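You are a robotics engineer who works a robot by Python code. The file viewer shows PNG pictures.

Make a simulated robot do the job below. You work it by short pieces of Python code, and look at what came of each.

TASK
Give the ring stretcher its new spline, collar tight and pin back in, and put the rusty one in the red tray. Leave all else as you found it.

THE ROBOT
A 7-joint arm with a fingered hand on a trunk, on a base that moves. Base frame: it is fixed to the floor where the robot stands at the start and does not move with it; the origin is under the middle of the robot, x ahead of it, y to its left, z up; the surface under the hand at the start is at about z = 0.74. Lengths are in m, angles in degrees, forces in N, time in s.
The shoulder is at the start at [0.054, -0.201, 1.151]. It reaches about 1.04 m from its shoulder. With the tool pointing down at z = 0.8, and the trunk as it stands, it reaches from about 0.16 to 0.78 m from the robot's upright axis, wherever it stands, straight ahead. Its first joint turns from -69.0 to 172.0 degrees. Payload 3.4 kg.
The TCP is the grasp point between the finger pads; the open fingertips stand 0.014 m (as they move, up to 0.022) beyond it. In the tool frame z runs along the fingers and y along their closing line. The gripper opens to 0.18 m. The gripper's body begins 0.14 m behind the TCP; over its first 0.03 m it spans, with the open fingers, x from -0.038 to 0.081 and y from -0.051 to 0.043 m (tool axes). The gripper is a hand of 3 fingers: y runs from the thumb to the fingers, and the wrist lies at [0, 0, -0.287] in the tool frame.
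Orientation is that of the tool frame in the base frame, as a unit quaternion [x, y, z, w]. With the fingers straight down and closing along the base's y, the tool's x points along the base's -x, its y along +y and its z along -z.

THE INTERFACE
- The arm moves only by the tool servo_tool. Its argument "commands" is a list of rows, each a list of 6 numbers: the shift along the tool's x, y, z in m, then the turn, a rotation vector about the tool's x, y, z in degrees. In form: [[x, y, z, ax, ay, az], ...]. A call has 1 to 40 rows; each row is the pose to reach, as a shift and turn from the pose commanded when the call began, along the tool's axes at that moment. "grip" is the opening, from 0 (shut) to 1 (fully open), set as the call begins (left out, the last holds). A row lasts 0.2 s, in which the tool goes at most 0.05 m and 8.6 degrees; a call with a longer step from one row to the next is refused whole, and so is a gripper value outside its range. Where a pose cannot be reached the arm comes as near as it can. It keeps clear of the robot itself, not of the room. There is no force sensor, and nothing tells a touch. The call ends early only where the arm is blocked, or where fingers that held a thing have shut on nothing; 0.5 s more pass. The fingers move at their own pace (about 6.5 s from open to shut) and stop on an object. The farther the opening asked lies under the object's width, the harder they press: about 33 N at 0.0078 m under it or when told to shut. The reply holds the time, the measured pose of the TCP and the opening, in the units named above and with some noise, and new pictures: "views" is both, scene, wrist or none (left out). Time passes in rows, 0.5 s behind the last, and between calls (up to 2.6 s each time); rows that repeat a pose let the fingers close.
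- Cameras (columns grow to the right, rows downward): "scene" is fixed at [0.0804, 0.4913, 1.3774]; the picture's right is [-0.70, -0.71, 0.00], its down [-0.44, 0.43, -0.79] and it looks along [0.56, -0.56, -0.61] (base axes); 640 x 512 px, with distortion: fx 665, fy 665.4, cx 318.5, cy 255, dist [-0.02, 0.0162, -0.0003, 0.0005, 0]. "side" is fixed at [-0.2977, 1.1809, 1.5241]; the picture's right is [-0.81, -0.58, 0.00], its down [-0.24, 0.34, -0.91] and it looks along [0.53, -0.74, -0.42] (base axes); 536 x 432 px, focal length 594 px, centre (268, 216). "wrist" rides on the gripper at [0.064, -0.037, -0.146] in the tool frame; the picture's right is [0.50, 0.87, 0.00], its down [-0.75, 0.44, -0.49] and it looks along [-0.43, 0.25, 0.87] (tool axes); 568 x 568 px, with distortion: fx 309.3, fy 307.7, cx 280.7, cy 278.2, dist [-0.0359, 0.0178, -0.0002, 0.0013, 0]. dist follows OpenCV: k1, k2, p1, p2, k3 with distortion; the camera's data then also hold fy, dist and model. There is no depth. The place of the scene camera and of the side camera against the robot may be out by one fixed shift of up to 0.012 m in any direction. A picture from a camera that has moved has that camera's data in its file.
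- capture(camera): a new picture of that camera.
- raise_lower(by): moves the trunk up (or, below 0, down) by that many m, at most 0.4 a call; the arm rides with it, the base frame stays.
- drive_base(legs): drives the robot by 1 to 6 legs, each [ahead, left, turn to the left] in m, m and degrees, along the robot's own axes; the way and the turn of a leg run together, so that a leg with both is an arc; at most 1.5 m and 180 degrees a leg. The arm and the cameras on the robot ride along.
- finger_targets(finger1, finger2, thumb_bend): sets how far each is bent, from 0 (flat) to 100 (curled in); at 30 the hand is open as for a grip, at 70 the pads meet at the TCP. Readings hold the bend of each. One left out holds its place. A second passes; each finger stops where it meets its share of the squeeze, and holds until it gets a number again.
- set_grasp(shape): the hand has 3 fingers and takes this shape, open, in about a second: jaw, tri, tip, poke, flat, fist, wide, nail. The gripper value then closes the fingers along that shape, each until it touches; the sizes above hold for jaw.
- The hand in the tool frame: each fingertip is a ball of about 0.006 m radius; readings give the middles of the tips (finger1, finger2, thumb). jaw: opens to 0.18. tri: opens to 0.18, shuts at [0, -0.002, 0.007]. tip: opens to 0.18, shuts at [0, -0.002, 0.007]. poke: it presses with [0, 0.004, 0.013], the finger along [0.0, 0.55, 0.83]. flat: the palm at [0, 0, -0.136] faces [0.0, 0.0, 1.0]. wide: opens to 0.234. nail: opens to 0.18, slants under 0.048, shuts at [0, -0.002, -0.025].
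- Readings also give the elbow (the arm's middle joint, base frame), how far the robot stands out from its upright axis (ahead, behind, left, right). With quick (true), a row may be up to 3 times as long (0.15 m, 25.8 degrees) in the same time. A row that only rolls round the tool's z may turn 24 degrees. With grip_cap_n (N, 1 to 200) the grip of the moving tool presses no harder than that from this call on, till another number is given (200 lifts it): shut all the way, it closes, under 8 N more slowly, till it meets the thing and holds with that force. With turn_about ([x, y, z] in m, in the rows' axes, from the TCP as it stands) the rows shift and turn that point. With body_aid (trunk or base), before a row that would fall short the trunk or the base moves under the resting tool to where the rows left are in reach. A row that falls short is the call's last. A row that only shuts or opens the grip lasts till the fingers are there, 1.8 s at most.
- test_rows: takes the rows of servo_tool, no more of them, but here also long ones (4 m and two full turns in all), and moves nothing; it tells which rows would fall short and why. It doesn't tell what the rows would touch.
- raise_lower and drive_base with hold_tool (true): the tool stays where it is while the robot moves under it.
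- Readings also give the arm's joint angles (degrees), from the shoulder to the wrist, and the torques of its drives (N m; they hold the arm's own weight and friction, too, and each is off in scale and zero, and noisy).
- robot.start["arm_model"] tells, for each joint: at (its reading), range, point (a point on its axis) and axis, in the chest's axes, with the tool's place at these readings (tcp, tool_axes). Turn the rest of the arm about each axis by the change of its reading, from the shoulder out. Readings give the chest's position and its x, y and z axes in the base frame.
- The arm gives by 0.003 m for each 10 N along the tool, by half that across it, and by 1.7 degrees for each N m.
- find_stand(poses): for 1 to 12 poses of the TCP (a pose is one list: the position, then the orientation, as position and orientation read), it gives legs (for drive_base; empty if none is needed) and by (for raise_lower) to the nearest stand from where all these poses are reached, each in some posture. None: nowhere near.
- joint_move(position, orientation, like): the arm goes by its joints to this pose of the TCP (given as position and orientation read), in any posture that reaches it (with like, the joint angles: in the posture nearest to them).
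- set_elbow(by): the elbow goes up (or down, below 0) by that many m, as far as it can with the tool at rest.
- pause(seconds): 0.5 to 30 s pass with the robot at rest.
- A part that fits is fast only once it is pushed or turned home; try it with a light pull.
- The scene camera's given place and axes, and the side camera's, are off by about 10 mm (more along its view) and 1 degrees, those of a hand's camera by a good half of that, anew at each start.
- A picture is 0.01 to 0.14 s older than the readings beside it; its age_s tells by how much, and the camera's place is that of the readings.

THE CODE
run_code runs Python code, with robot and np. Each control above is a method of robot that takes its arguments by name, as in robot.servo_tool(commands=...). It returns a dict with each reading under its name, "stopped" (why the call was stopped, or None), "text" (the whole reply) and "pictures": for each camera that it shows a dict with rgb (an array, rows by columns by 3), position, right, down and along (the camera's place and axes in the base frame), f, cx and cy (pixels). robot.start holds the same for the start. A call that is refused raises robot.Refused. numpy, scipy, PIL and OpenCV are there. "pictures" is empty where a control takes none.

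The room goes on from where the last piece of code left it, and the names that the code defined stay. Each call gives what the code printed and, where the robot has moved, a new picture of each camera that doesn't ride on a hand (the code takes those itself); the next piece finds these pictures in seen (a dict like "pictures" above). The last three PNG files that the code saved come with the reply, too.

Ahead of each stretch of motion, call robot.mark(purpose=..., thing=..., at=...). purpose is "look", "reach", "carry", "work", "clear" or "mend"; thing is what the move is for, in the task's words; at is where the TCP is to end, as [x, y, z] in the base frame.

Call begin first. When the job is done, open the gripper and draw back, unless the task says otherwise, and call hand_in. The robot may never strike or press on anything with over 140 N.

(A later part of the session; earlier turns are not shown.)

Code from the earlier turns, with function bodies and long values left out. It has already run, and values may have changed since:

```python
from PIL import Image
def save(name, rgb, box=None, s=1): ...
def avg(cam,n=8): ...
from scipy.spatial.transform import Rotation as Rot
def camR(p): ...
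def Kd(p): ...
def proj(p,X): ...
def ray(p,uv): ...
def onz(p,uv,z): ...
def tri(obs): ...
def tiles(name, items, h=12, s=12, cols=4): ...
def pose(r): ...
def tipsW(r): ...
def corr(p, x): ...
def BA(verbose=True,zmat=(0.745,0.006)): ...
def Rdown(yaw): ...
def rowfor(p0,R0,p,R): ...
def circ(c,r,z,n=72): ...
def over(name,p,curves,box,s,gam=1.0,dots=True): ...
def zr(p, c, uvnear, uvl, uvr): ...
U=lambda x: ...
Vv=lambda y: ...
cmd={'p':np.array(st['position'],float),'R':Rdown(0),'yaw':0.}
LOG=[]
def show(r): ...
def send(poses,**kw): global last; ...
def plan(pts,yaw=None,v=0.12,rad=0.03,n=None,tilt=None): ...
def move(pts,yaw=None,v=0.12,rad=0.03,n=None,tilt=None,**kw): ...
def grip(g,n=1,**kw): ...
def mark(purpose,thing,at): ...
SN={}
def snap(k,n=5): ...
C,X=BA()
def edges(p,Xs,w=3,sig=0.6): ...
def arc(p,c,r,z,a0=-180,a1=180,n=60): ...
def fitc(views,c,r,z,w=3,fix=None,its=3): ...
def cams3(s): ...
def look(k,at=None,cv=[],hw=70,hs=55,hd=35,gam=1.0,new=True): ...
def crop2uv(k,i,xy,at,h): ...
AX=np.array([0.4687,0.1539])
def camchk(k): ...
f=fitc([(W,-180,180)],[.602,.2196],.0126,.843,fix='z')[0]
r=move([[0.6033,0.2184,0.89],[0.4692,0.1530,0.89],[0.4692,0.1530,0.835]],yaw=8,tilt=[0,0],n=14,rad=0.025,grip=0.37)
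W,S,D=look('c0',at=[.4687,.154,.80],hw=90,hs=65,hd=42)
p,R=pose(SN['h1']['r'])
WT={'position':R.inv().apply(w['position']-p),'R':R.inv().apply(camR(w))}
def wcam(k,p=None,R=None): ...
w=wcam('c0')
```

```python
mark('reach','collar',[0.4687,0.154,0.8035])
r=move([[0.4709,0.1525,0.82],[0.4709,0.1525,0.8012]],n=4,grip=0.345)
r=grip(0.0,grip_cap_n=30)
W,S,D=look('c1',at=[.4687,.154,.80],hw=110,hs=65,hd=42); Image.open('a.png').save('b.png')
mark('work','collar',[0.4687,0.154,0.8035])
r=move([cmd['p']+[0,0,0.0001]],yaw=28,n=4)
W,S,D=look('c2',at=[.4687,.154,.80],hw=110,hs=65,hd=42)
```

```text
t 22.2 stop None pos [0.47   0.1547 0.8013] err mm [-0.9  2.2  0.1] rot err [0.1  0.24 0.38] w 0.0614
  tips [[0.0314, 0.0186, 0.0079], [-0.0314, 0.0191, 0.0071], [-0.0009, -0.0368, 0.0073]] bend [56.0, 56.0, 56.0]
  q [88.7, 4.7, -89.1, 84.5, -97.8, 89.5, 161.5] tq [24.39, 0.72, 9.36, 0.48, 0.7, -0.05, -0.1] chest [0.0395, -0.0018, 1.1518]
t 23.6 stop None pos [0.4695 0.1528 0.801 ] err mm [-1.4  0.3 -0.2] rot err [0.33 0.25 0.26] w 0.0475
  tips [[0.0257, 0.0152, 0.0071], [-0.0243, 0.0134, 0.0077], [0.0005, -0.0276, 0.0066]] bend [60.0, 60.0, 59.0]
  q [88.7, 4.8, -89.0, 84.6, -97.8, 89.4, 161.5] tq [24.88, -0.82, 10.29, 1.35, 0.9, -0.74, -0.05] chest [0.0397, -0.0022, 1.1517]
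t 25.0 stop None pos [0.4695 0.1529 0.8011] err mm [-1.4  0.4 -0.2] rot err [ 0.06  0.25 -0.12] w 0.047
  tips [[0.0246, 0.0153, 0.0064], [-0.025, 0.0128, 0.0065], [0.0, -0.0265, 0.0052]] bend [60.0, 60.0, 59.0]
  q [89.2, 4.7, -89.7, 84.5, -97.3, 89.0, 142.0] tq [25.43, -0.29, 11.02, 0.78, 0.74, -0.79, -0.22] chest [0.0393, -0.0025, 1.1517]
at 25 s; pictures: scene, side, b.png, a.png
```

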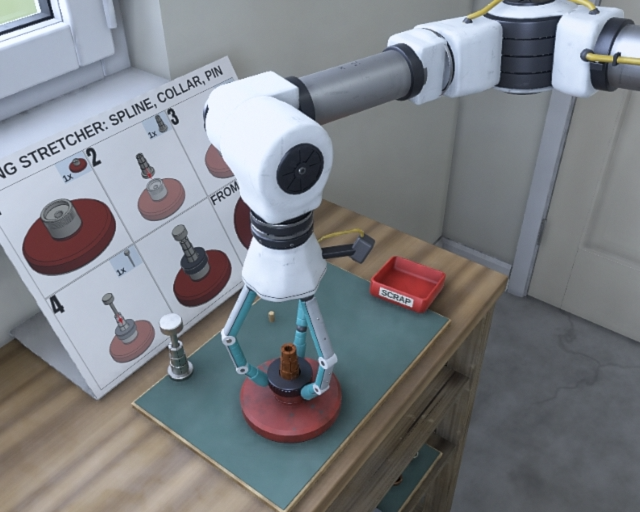

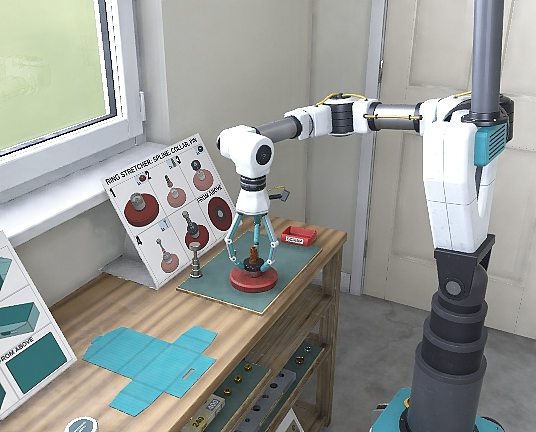

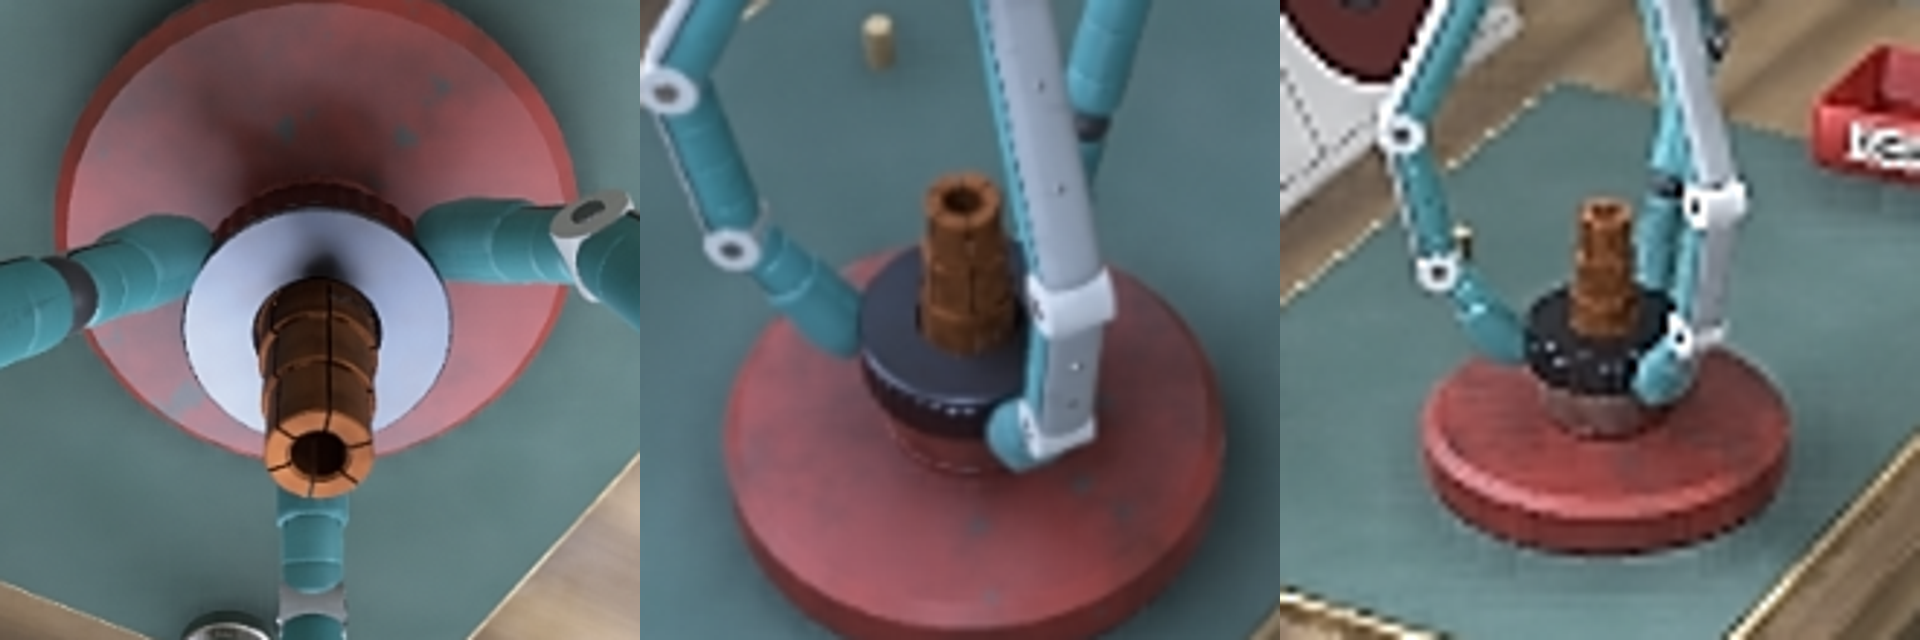

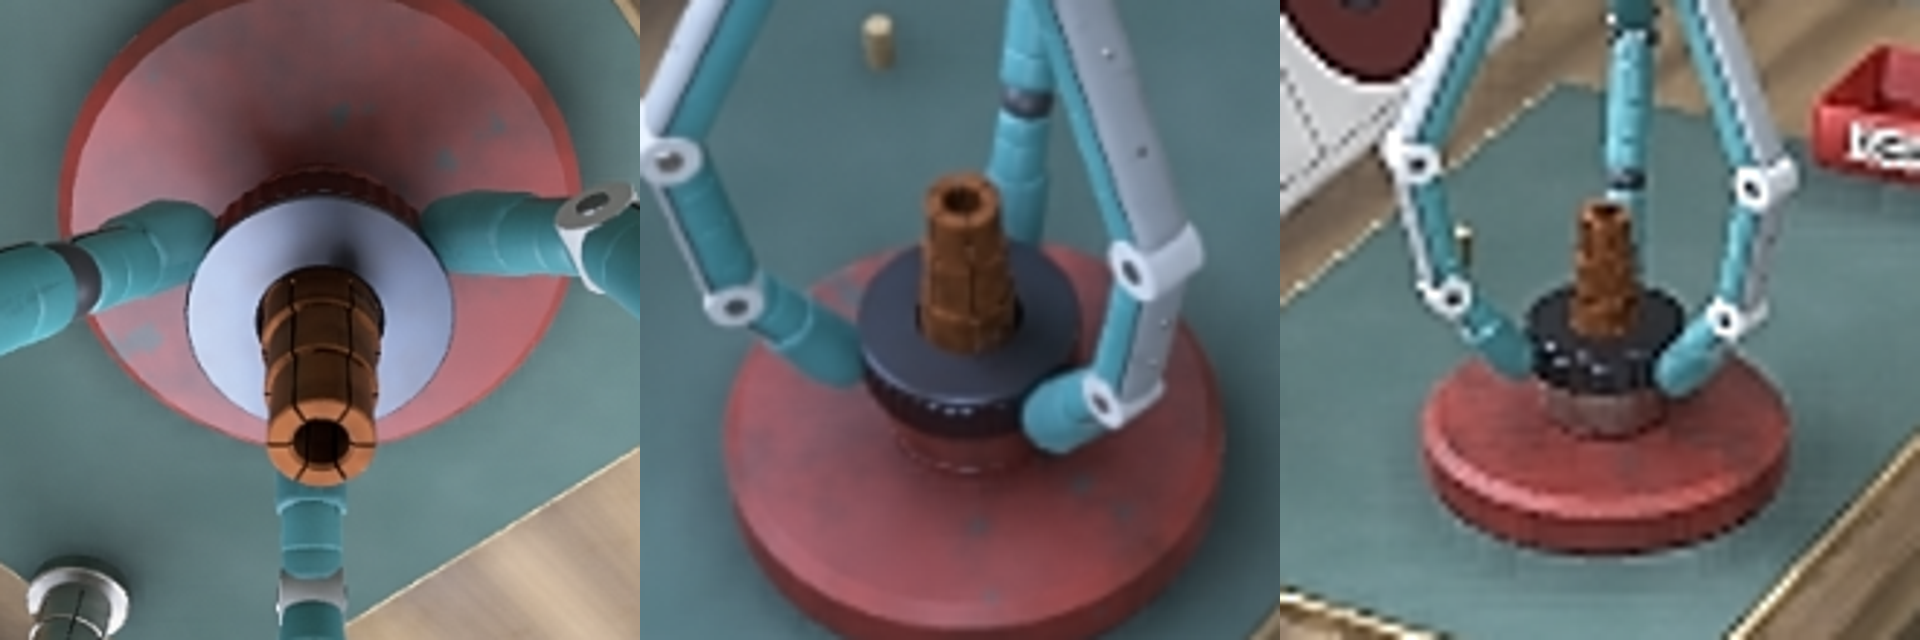

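```python
def roll(dyaw,dz=0.,step=20,**kw):
    global last
    n=int(np.ceil(abs(dyaw)/step))+1; wts=np.ones(n); wts[0]=wts[-1]=.5; u=np.cumsum(wts)/wts.sum()
    rows=[[0,0,float(-dz*t),0,0,float(-dyaw*t)] for t in u]
    r=robot.servo_tool(commands=rows,**kw)
    cmd['p']=cmd['p']+cmd['R'].apply([0,0,-dz]); cmd['R']=cmd['R']*Rot.from_euler('z',-dyaw,degrees=True); cmd['yaw']+=dyaw
    last=r; LOG.append((dict(cmd),{k:v for k,v in r.items() if k!='pictures'})); show(r); return r
try: r=roll(308,0.0015)
except robot.Refused as e:
    print('refused',e); r=roll(308,0.0)
W,S,D=look('c3',at=[.4687,.154,.80],hw=110,hs=65,hd=42)
print(r['text'])
for k in ('h1','c2','c3'):
    s_=cams3(SN[k])[1]; print(k,fitc([(s_,-140,140)],AX,.0258,.8035,fix='xr'))
```

```text
t 28.9 stop None pos [0.4704 0.1528 0.8025] err mm [-0.5  0.3 -0.3] rot err [ 0.16  0.2  -0.13] w 0.0476
  tips [[0.0259, 0.0151, 0.0055], [-0.0246, 0.0146, 0.0065], [0.0, -0.0265, 0.0052]] bend [60.0, 60.0, 59.0]
  q [93.7, 4.6, -95.1, 84.6, -92.4, 84.3, -165.6] tq [26.69, -0.4, 10.56, -0.32, 0.42, -0.82, -0.06] chest [0.0392, -0.0027, 1.1517]
t: 28.9
position: [0.4704, 0.1528, 0.8025]
orientation: [0.209, 0.978, 0.001, -0.002]
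grip_width: 0.0476
shape: jaw
bend: [60.0, 60.0, 59.0]
fingertips: [[0.0259, 0.0151, 0.0055], [-0.0246, 0.0146, 0.0065], [0.0, -0.0265, 0.0052]]
joint angles: [93.7, 4.6, -95.1, 84.6, -92.4, 84.3, -165.6]
joint torques: [26.69, -0.4, 10.56, -0.32, 0.42, -0.82, -0.06]
elbow: [0.4412, -0.1985, 1.1307]
joints allow a turn about the tool's z of: [340.0, 0.0]
trunk travel left (down, up): [-0.259, 0.284]
robot x, y, heading: [0.0001, 0.0002, 0.1]
stands out: [0.579, 0.255, 0.235, 0.275]
chest position: [0.0392, -0.0027, 1.1517]
chest axes: [[0.993, 0.0003, -0.118], [0.0, 1.0, 0.0023], [0.118, -0.0023, 0.993]]
h1 (array([0.4687, 0.1534, 0.8025, 0.0258]), 0.36, 58)
c2 (array([0.4687, 0.1537, 0.8023, 0.0258]), 0.3, 54)
c3 (array([0.4687, 0.1531, 0.8034, 0.0258]), 0.38, 51)
at 29 s; pictures: scene, side, a.png
```

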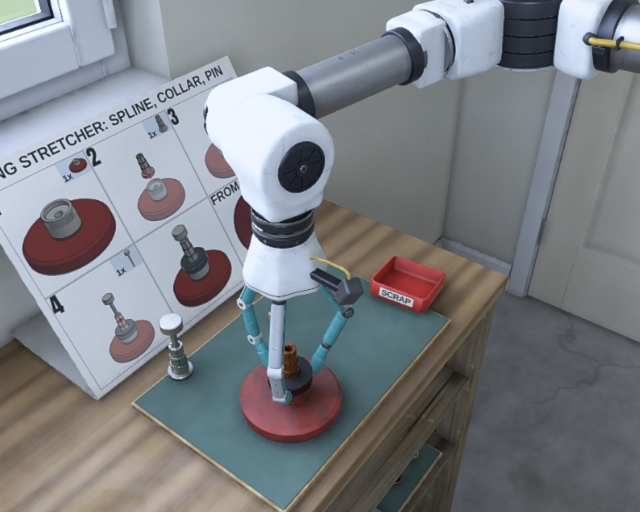

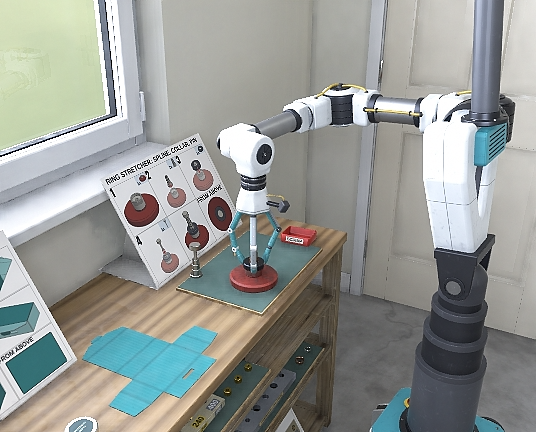

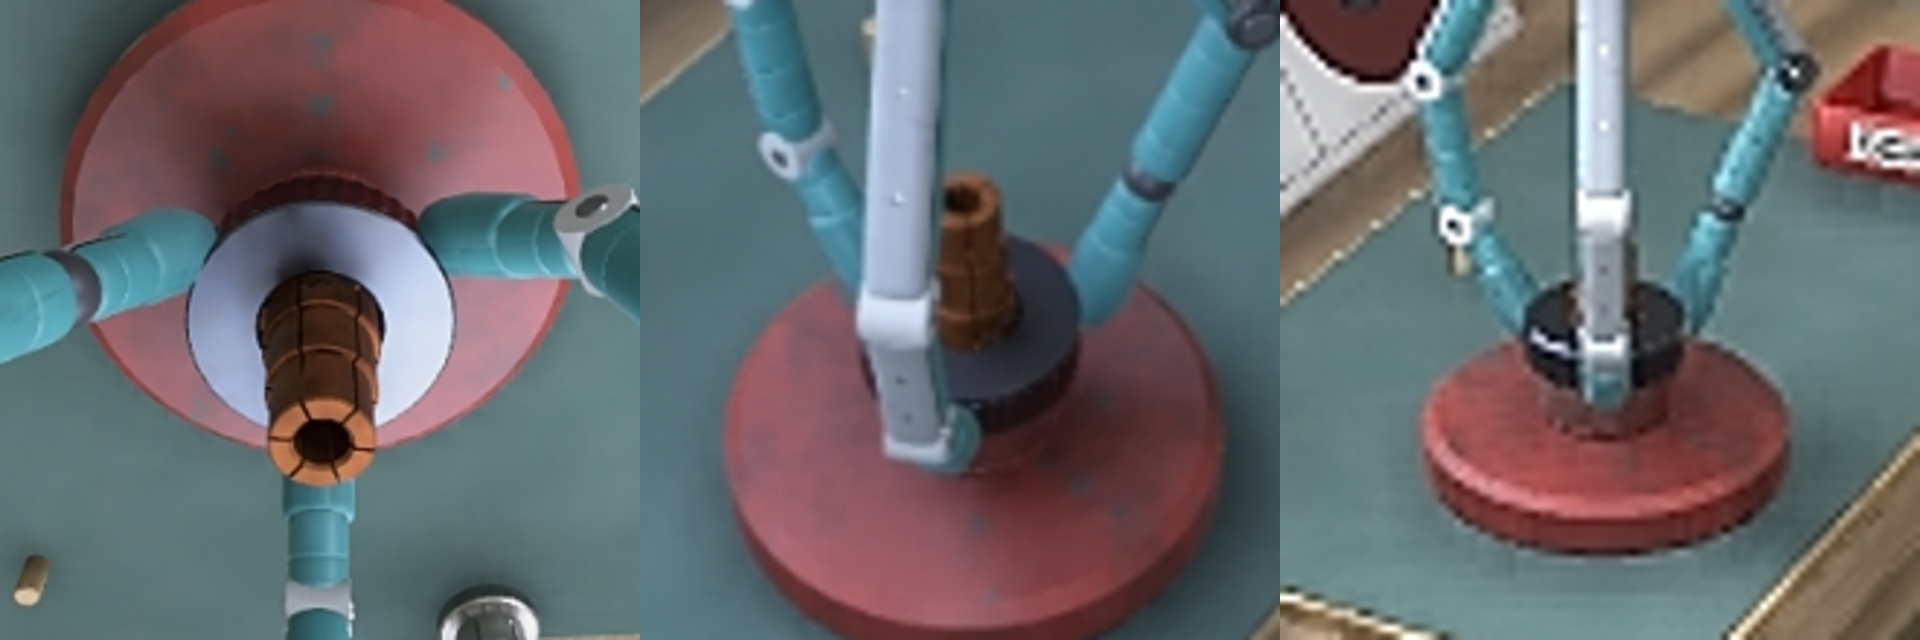

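```python
r=move([cmd['p']+[0,0,0.002]],n=1)
W,S,D=look('c4',at=[.4687,.154,.80],hw=110,hs=65,hd=42)
for k in ('c3','c4'):
    s_=cams3(SN[k])[1]; print(k,fitc([(s_,20,140)],[.4687,.1535],.0258,.8045,fix='xyr'))
    w=wcam(k); print(fitc([(w,-140,140)],AX,.0258,.8045,fix='r'),fitc([(w,-180,180)],AX,.0045,.8415,fix='r'))
```

```text
t 29.3 stop None pos [0.4704 0.1528 0.8027] err mm [-0.5  0.3 -2.1] rot err [0.14 0.09 0.35] w 0.0476
  tips [[0.0259, 0.0151, 0.0055], [-0.0246, 0.0146, 0.0065], [0.0, -0.0265, 0.0052]] bend [60.0, 60.0, 59.0]
  q [93.8, 4.6, -95.2, 84.6, -92.4, 84.4, -166.0] tq [26.49, 0.59, 12.02, -0.75, 0.69, -1.0, -0.07] chest [0.0394, -0.0025, 1.1517]
c3 (array([0.4687, 0.1535, 0.8037, 0.0258]), 0.35, 56)
(array([0.472 , 0.154 , 0.8023, 0.0258]), 0.11, 60) (array([0.4618, 0.1534, 0.85  , 0.0045]), 0.36, 34)
c4 (array([0.4687, 0.1535, 0.8037, 0.0258]), 0.31, 57)
(array([0.4719, 0.154 , 0.8042, 0.0258]), 0.12, 60) (array([0.4611, 0.1534, 0.8528, 0.0045]), 0.5, 41)
at 29 s; pictures: scene, side, a.png
```

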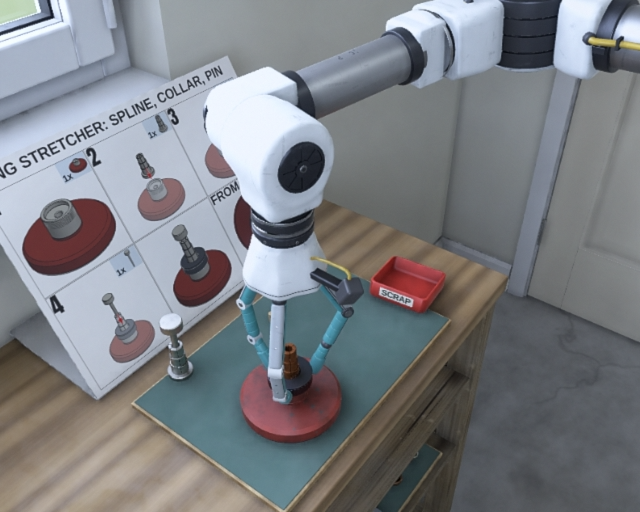

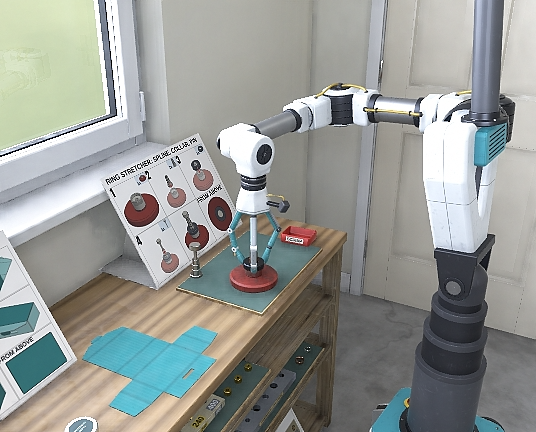

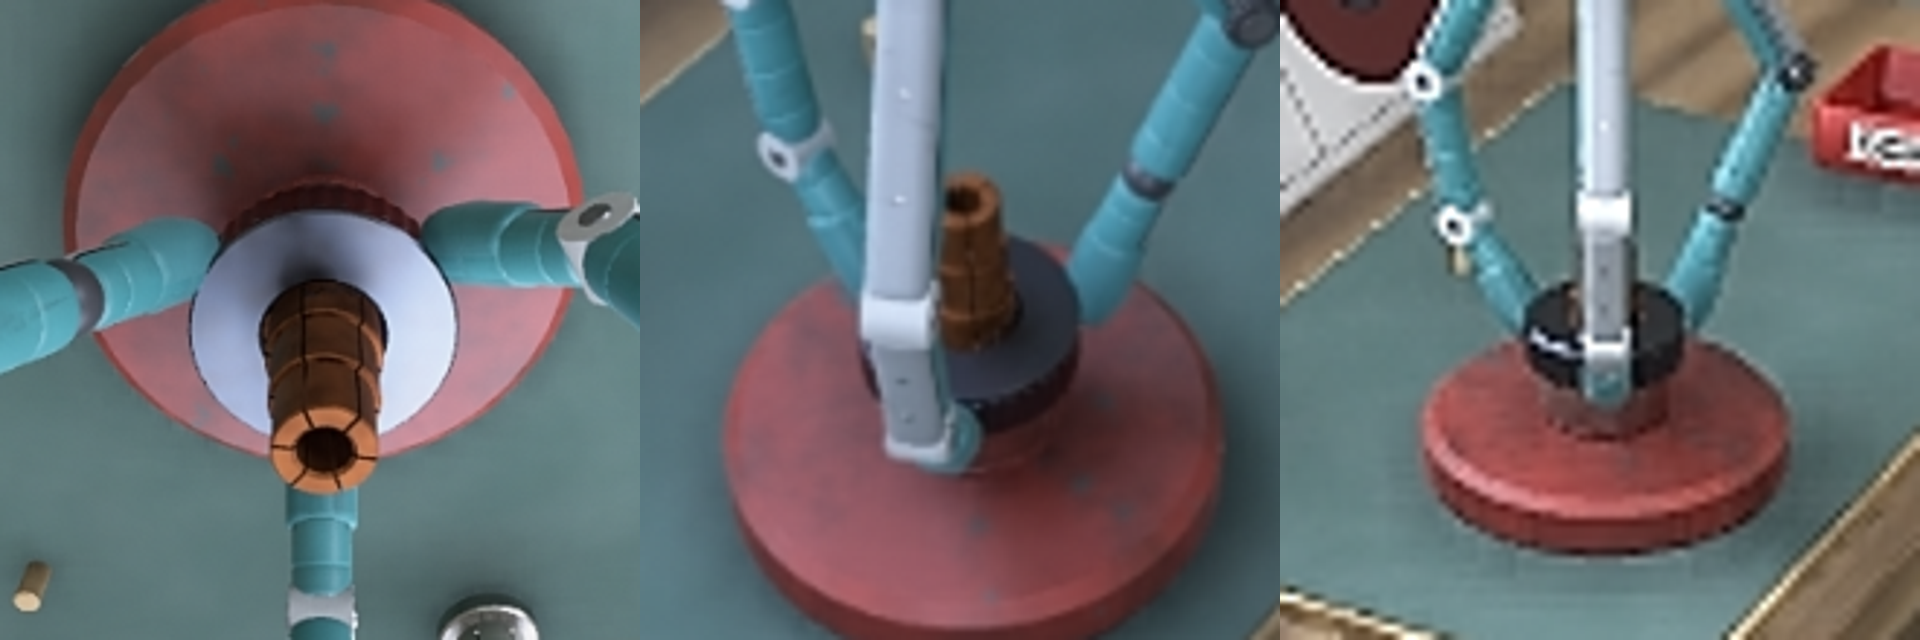

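```python
mark('work','collar',[0.4687,0.154,0.807])
r=send([(cmd['p']+[-0.001,0,-0.001],cmd['R'])],grip=0.345); show(r)
r=roll(-330,0,step=22)
r=grip(0.0,grip_cap_n=20)
W,S,D=look('c5',at=[.4687,.154,.80],hw=110,hs=65,hd=42); Image.open('a.png').save('b.png')
r=roll(330,0.003)
W,S,D=look('c6',at=[.4687,.154,.80],hw=110,hs=65,hd=42)
for k in ('c5','c6'):
    s_=cams3(SN[k])[1]; print(k,fitc([(s_,20,140) if k=='c6' else (s_,-140,-10)],[.4687,.1535],.0258,.8045,fix='xyr'))
    w=wcam(k); print(fitc([(w,-140,140)],AX,.0258,.8055,fix='r',w=5))
```

```text
t 30.1 stop None pos [0.4686 0.1537 0.806 ] err mm [-1.3  1.2  2.2] rot err [0.25 0.06 0.1 ] w 0.0549
  tips [[0.0283, 0.0159, 0.007], [-0.0265, 0.0158, 0.007], [0.0003, -0.0305, 0.0058]] bend [58.0, 59.0, 57.0]
  q [93.9, 4.5, -95.0, 84.7, -92.3, 84.4, -165.7] tq [25.13, -0.46, 9.92, -0.19, 0.82, -0.14, 0.08] chest [0.0392, -0.0022, 1.1518]
t 34.1 stop None pos [0.4684 0.1534 0.8058] err mm [-1.5  0.9  2. ] rot err [0.34 0.02 0.07] w 0.0621
  tips [[0.0322, 0.0193, 0.0071], [-0.0321, 0.0196, 0.007], [0.0, -0.0366, 0.0076]] bend [56.0, 56.0, 56.0]
  q [88.5, 4.9, -88.4, 85.0, -98.1, 90.0, 163.8] tq [24.02, 0.24, 8.46, 0.61, 0.71, -0.12, 0.05] chest [0.0381, -0.0017, 1.1532]
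t 35.6 stop None pos [0.468  0.1536 0.8048] err mm [-1.9  1.1  1. ] rot err [0.45 0.14 0.19] w 0.0484
  tips [[0.025, 0.0141, 0.0074], [-0.0259, 0.0146, 0.0071], [-0.0003, -0.0276, 0.0065]] bend [60.0, 60.0, 59.0]
  q [88.5, 5.0, -88.4, 85.0, -98.1, 89.9, 163.7] tq [25.17, 0.74, 9.99, 0.36, 0.34, -0.3, 0.0] chest [0.038, -0.0017, 1.1532]
t 39.8 stop None pos [0.4693 0.1555 0.8058] err mm [-0.6  3.  -1. ] rot err [0.27 0.18 0.23] w 0.0484
  tips [[0.025, 0.0141, 0.0074], [-0.0259, 0.0146, 0.0071], [0.0001, -0.028, 0.006]] bend [60.0, 60.0, 59.0]
  q [93.7, 4.7, -94.7, 84.9, -92.4, 84.7, -165.9] tq [28.04, 2.03, 11.31, -1.65, 0.12, -0.08, -0.1] chest [0.0382, -0.0018, 1.1522]
c5 (array([0.4687, 0.1535, 0.8032, 0.0258]), 0.59, 60)
(array([0.4719, 0.154 , 0.8021, 0.0258]), 0.1, 60)
c6 (array([0.4687, 0.1535, 0.8053, 0.0258]), 0.2, 56)
(array([0.4721, 0.1527, 0.8049, 0.0258]), 0.11, 60)
at 40 s; pictures: scene, side, b.png, a.png
```

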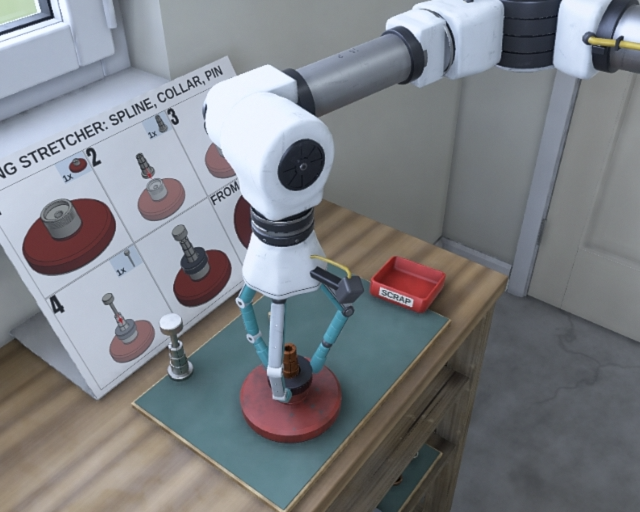

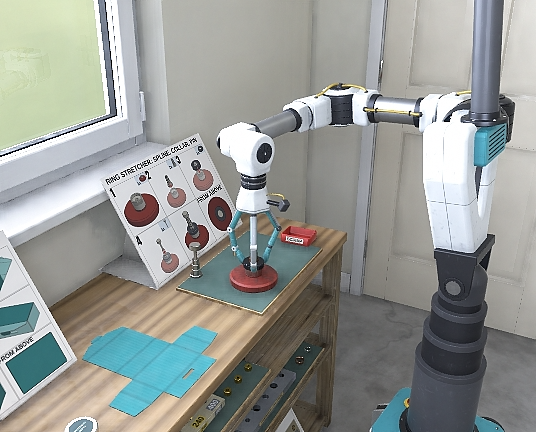

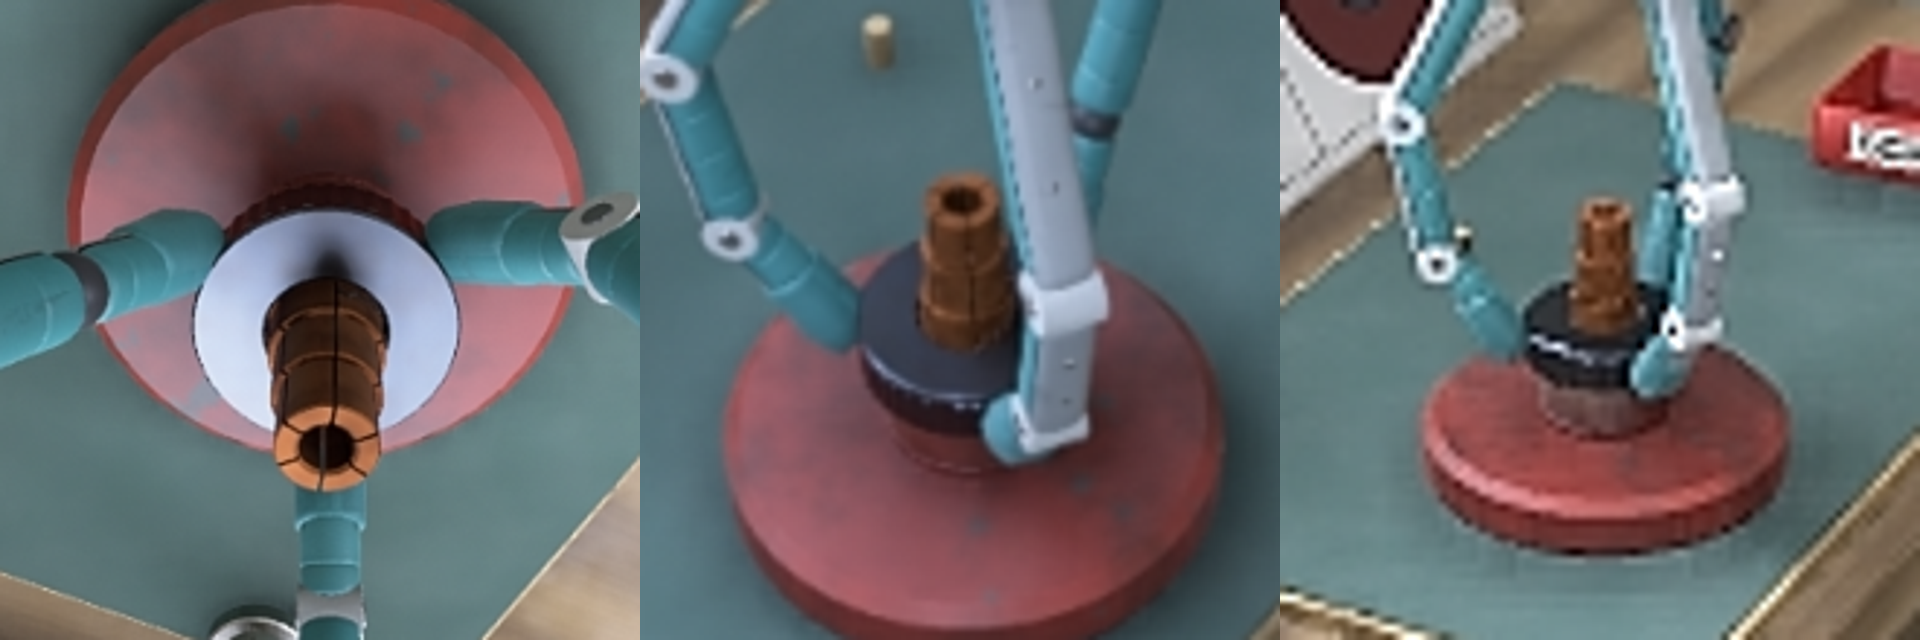

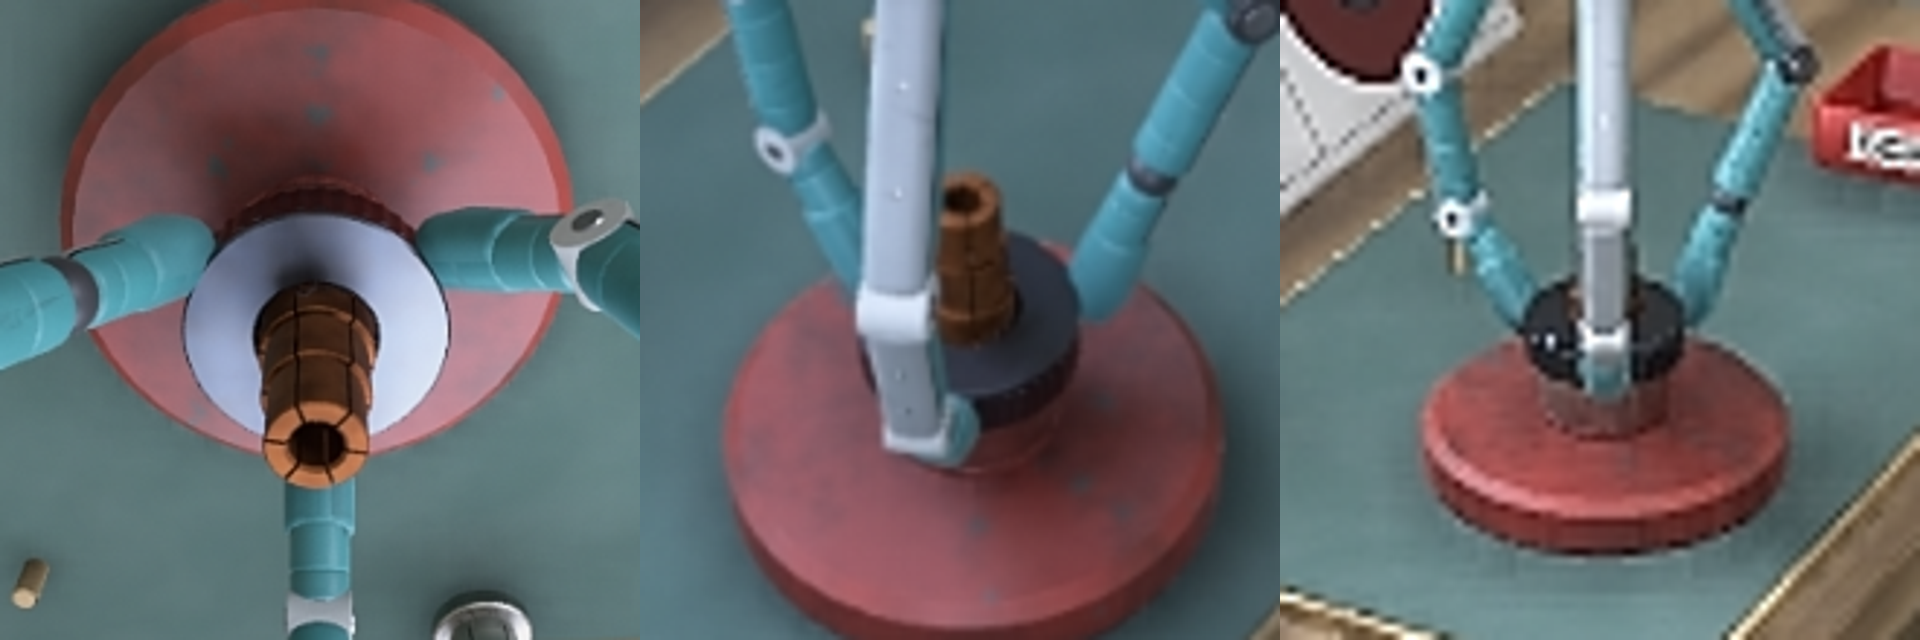

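```python
def unstroke(k,back):
    r=send([(cmd['p']+[0,0,-back],cmd['R'])],grip=0.345); show(r)
    r=roll(-330,0,step=22)
    r=grip(0.0,grip_cap_n=20)
    r=roll(330,0.0025)
    W,S,D=look(k,at=[.4687,.154,.80],hw=110,hs=65,hd=42)
    print(k,fitc([(S,20,140)],[.4687,.1535],.0258,.807,fix='xyr'))
    print(fitc([(wcam(k),-140,140)],AX,.0258,.8055,fix='r',w=5))
unstroke('c7',0.0016)
```

```text
t 40.6 stop None pos [0.4683 0.1543 0.8075] err mm [-1.6  1.8  2.3] rot err [ 0.25  0.06 -0.01] w 0.0545
  tips [[0.0285, 0.0157, 0.0072], [-0.0279, 0.0156, 0.007], [-0.0003, -0.033, 0.0053]] bend [59.0, 58.0, 57.0]
  q [93.8, 4.6, -94.6, 84.6, -92.4, 84.8, -165.7] tq [25.15, -0.29, 9.48, -0.42, 0.65, -0.09, 0.04] chest [0.038, -0.0022, 1.1523]
t 44.6 stop None pos [0.4693 0.1533 0.8065] err mm [-0.6  0.8  1.3] rot err [ 0.01 -0.23 -0.27] w 0.0616
  tips [[0.0325, 0.0188, 0.0071], [-0.0322, 0.0175, 0.007], [-0.0006, -0.0367, 0.0074]] bend [56.0, 56.0, 56.0]
  q [88.7, 4.8, -88.3, 84.9, -98.1, 90.2, 164.2] tq [24.15, 0.41, 9.63, 0.36, 0.67, -0.08, 0.04] chest [0.0379, -0.0023, 1.1525]
t 46.0 stop None pos [0.469  0.153  0.8054] err mm [-0.9  0.5  0.2] rot err [ 0.12 -0.11 -0.16] w 0.0465
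  tips [[0.0251, 0.0163, 0.0074], [-0.0258, 0.0147, 0.0074], [-0.0002, -0.0283, 0.0066]] bend [59.0, 60.0, 60.0]
  q [88.6, 4.9, -88.3, 85.0, -98.2, 90.2, 164.1] tq [24.06, -0.5, 9.68, 1.44, 1.02, -0.69, -0.02] chest [0.0391, -0.0028, 1.1527]
t 50.2 stop None pos [0.4683 0.153  0.8073] err mm [-1.6  0.5 -0.4] rot err [ 0.09 -0.14 -0.24] w 0.0468
  tips [[0.0269, 0.0158, 0.0069], [-0.0258, 0.0147, 0.0074], [-0.0002, -0.0283, 0.0066]] bend [60.0, 60.0, 60.0]
  q [93.8, 4.6, -94.6, 85.0, -92.6, 84.9, -165.2] tq [25.8, -0.73, 10.47, -0.01, 1.27, -0.46, -0.13] chest [0.0394, -0.0028, 1.1527]
c7 (array([0.4687, 0.1535, 0.8064, 0.0258]), 0.2, 57)
(array([0.4713, 0.1535, 0.8054, 0.0258]), 0.1, 60)
at 50 s; pictures: scene, side, a.png
```

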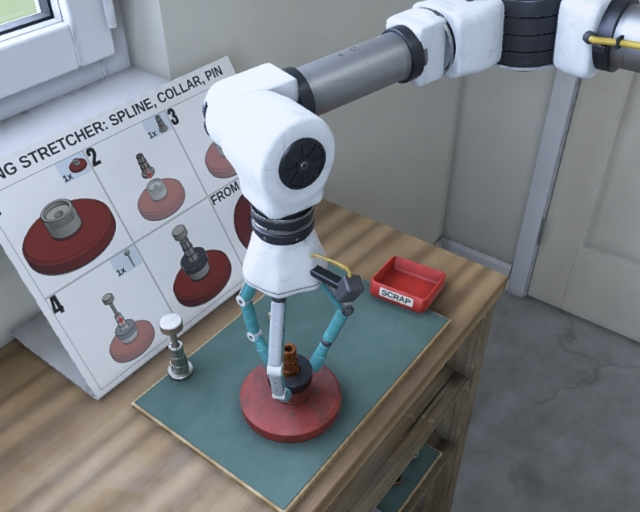

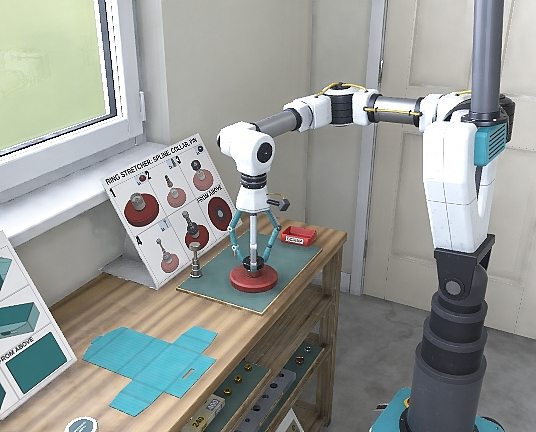

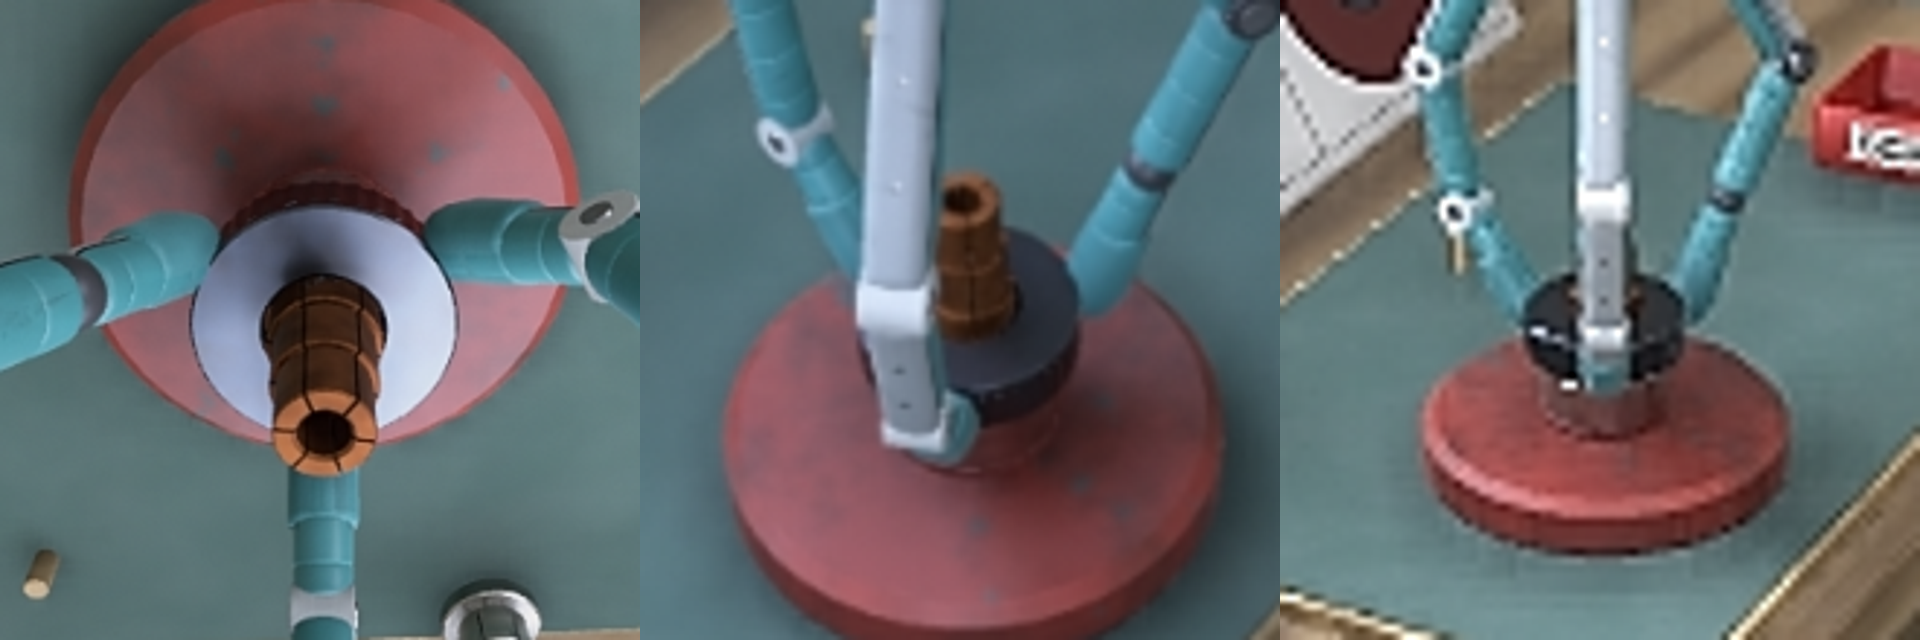

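```python
unstroke('c8',0.001)
```

```text
t 51.5 stop None pos [0.4674 0.1539 0.8076] err mm [-2.5  1.4  0.9] rot err [-0.02 -0.11 -0.13] w 0.0622
  tips [[0.0323, 0.0182, 0.0065], [-0.0322, 0.0186, 0.0072], [-0.0002, -0.0364, 0.0074]] bend [56.0, 56.0, 56.0]
  q [93.8, 4.5, -94.6, 84.9, -92.5, 85.0, -165.3] tq [24.24, 0.98, 9.44, -0.24, 0.67, -0.14, -0.05] chest [0.0389, -0.0025, 1.1527]
t 55.3 stop None pos [0.4696 0.1533 0.808 ] err mm [-0.3  0.8  1.3] rot err [ 0.13 -0.22  0.07] w 0.0625
  tips [[0.032, 0.019, 0.007], [-0.0322, 0.0186, 0.0072], [-0.0002, -0.0364, 0.0074]] bend [56.0, 56.0, 56.0]
  q [88.7, 4.8, -88.2, 85.0, -98.2, 90.4, 164.0] tq [24.22, 0.54, 9.13, 0.65, 0.65, -0.1, 0.05] chest [0.0388, -0.0024, 1.153]
t 56.7 stop None pos [0.4695 0.1529 0.8075] err mm [-0.4  0.4  0.8] rot err [ 0.12 -0.11  0.19] w 0.0476
  tips [[0.0263, 0.0156, 0.0068], [-0.0255, 0.0141, 0.007], [-0.001, -0.0274, 0.0065]] bend [60.0, 60.0, 59.0]
  q [88.7, 4.9, -88.2, 85.1, -98.2, 90.3, 163.8] tq [24.46, -0.09, 9.99, 0.71, 0.69, -0.56, -0.11] chest [0.0388, -0.0026, 1.1529]
t 60.9 stop None pos [0.4687 0.1532 0.8097] err mm [-1.2  0.7  0.5] rot err [-0.15  0.38  0.1 ] w 0.0476
  tips [[0.0263, 0.0156, 0.0068], [-0.0247, 0.0146, 0.0071], [-0.0002, -0.0278, 0.0056]] bend [60.0, 60.0, 59.0]
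  q [93.9, 4.5, -94.4, 84.5, -92.2, 85.3, -166.1] tq [25.56, 0.03, 9.96, -1.07, 0.41, -0.68, -0.04] chest [0.0387, -0.0029, 1.153]
c8 (array([0.4687, 0.1535, 0.809 , 0.0258]), 0.2, 57)
(array([0.4719, 0.1541, 0.8067, 0.0258]), 0.15, 60)
at 61 s; pictures: scene, side, a.png
```

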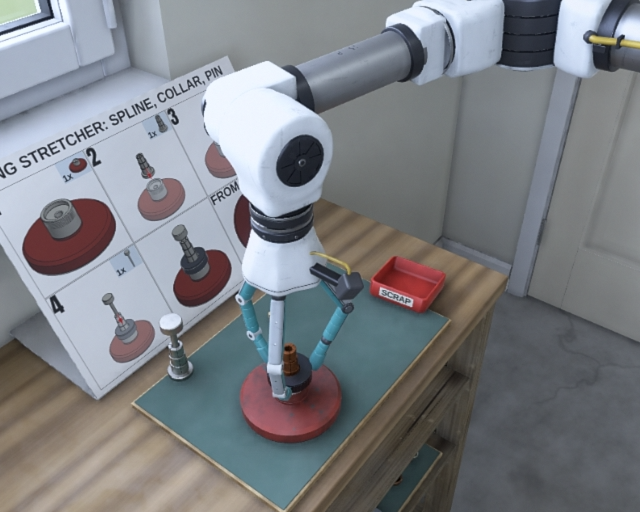

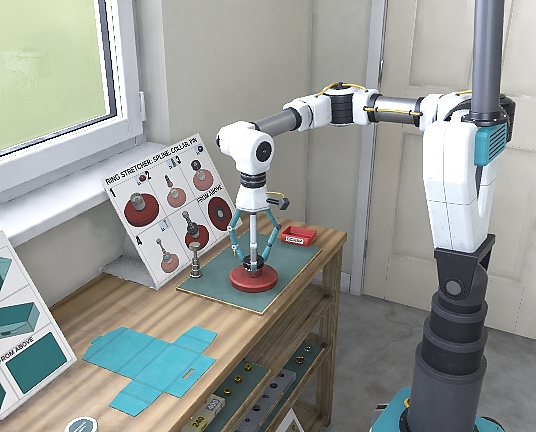

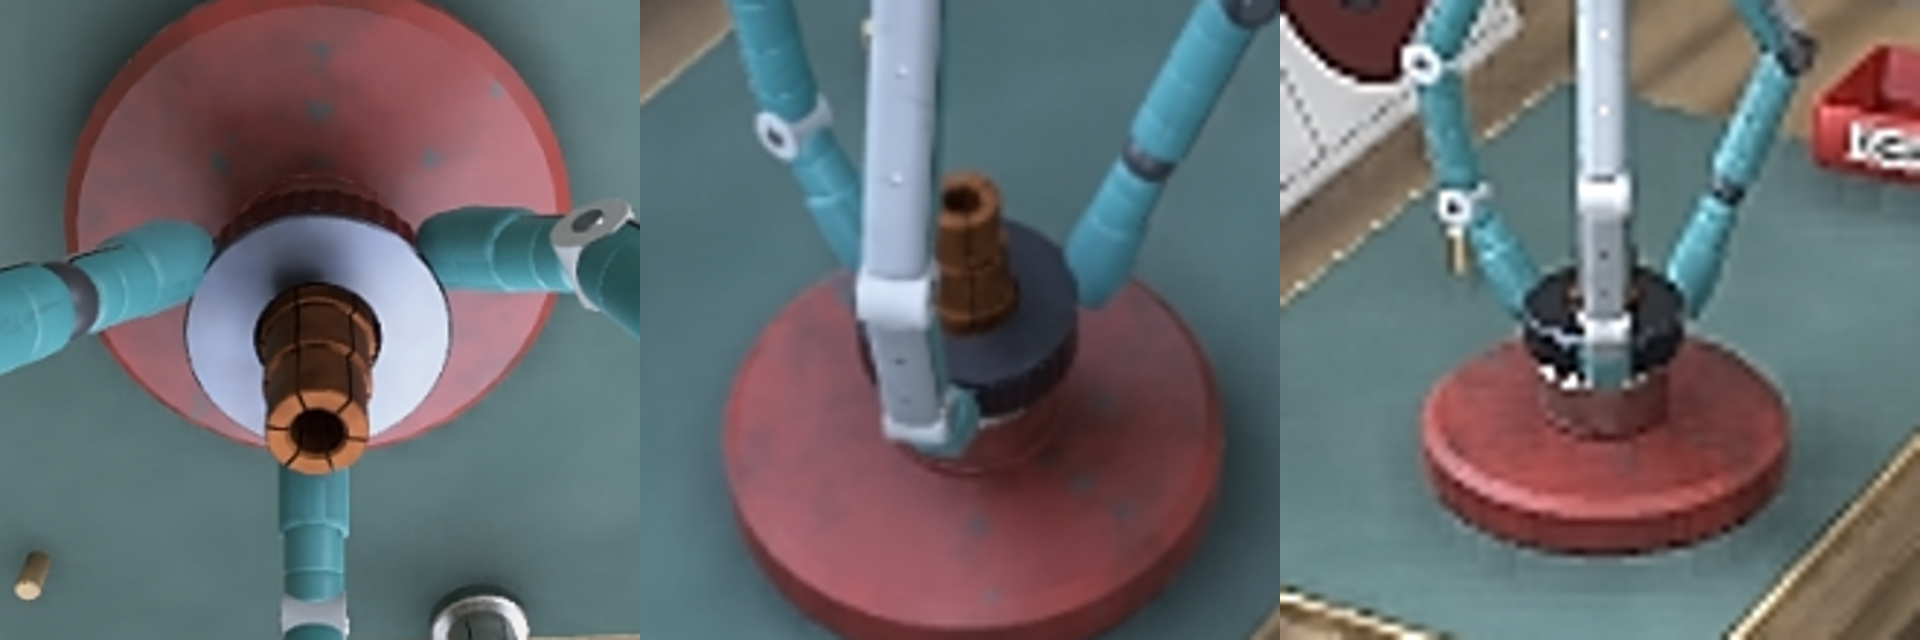

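```python
mark('carry','collar',[0.48,0.018,0.762])
r=move([cmd['p']+[0,0.0003,0.004]],n=2)
S=corr(avg('scene',4),C['sc']); f=fitc([(S,20,140)],[.4687,.1535],.0258,.812,fix='xyr'); print(f)
fb=fitc([(S,-80,80)],[.4674,.1542],.0586,.7514,fix='xyr'); print(fb)
if r['position'][2]-cmd['p'][2]>-0.0008 and f[0][2]>0.8115 and fb[0][2]<0.753:
    r=move([[0.4699,0.1530,0.872]],yaw=312,n=6)
    r=move([[0.472,0.135,0.882],[0.481,0.017,0.86],[0.481,0.017,0.775]],yaw=246,n=12,rad=0.05)
W,S,D=look('c9',hw=110,hs=65,hd=42)
save('b.png',W['rgb'],None,2)
over('c.png',S,[],(230,320,350,450),8)
```

```text
t 61.7 stop None pos [0.4686 0.1551 0.813 ] err mm [-1.3  2.3 -0.2] rot err [-0.06  0.25  0.1 ] w 0.0476
  tips [[0.0262, 0.0167, 0.0073], [-0.0247, 0.0146, 0.0071], [-0.0002, -0.0278, 0.0056]] bend [60.0, 60.0, 59.0]
  q [94.1, 4.3, -94.2, 84.4, -92.0, 85.6, -165.8] tq [25.26, -0.44, 9.75, -0.24, 0.78, -0.31, 0.03] chest [0.0388, -0.0027, 1.153]
(array([0.4687, 0.1535, 0.8134, 0.0258]), 1.3, 51)
(array([0.4674, 0.1542, 0.7506, 0.0586]), 0.2, 55)
t 63.4 stop None pos [0.4672 0.1546 0.8731] err mm [-2.7  1.6  1.1] rot err [0.2  0.16 0.1 ] w 0.0477
  tips [[0.0262, 0.0167, 0.0073], [-0.0247, 0.0146, 0.0071], [-0.0002, -0.0278, 0.0056]] bend [59.0, 60.0, 59.0]
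  q [98.4, 4.7, -90.6, 85.3, -88.2, 89.6, -141.5] tq [25.76, 1.6, 9.37, -0.33, 0.82, -0.18, 0.05] chest [0.0389, -0.0024, 1.153]
t 66.4 stop None pos [0.4797 0.0189 0.7751] err mm [-1.3  1.9  0.1] rot err [-0.03 -0.16  0.01] w 0.0478
  tips [[0.0262, 0.0167, 0.0073], [-0.0247, 0.0146, 0.0071], [-0.0002, -0.0278, 0.0056]] bend [59.0, 60.0, 59.0]
  q [91.8, 23.9, -96.3, 98.4, -96.1, 82.6, -80.7] tq [24.02, 0.56, 9.02, 0.29, 0.65, -0.25, 0.05] chest [0.0384, -0.0032, 1.151]
at 66 s; pictures: scene, side, a.png, b.png, c.png
```

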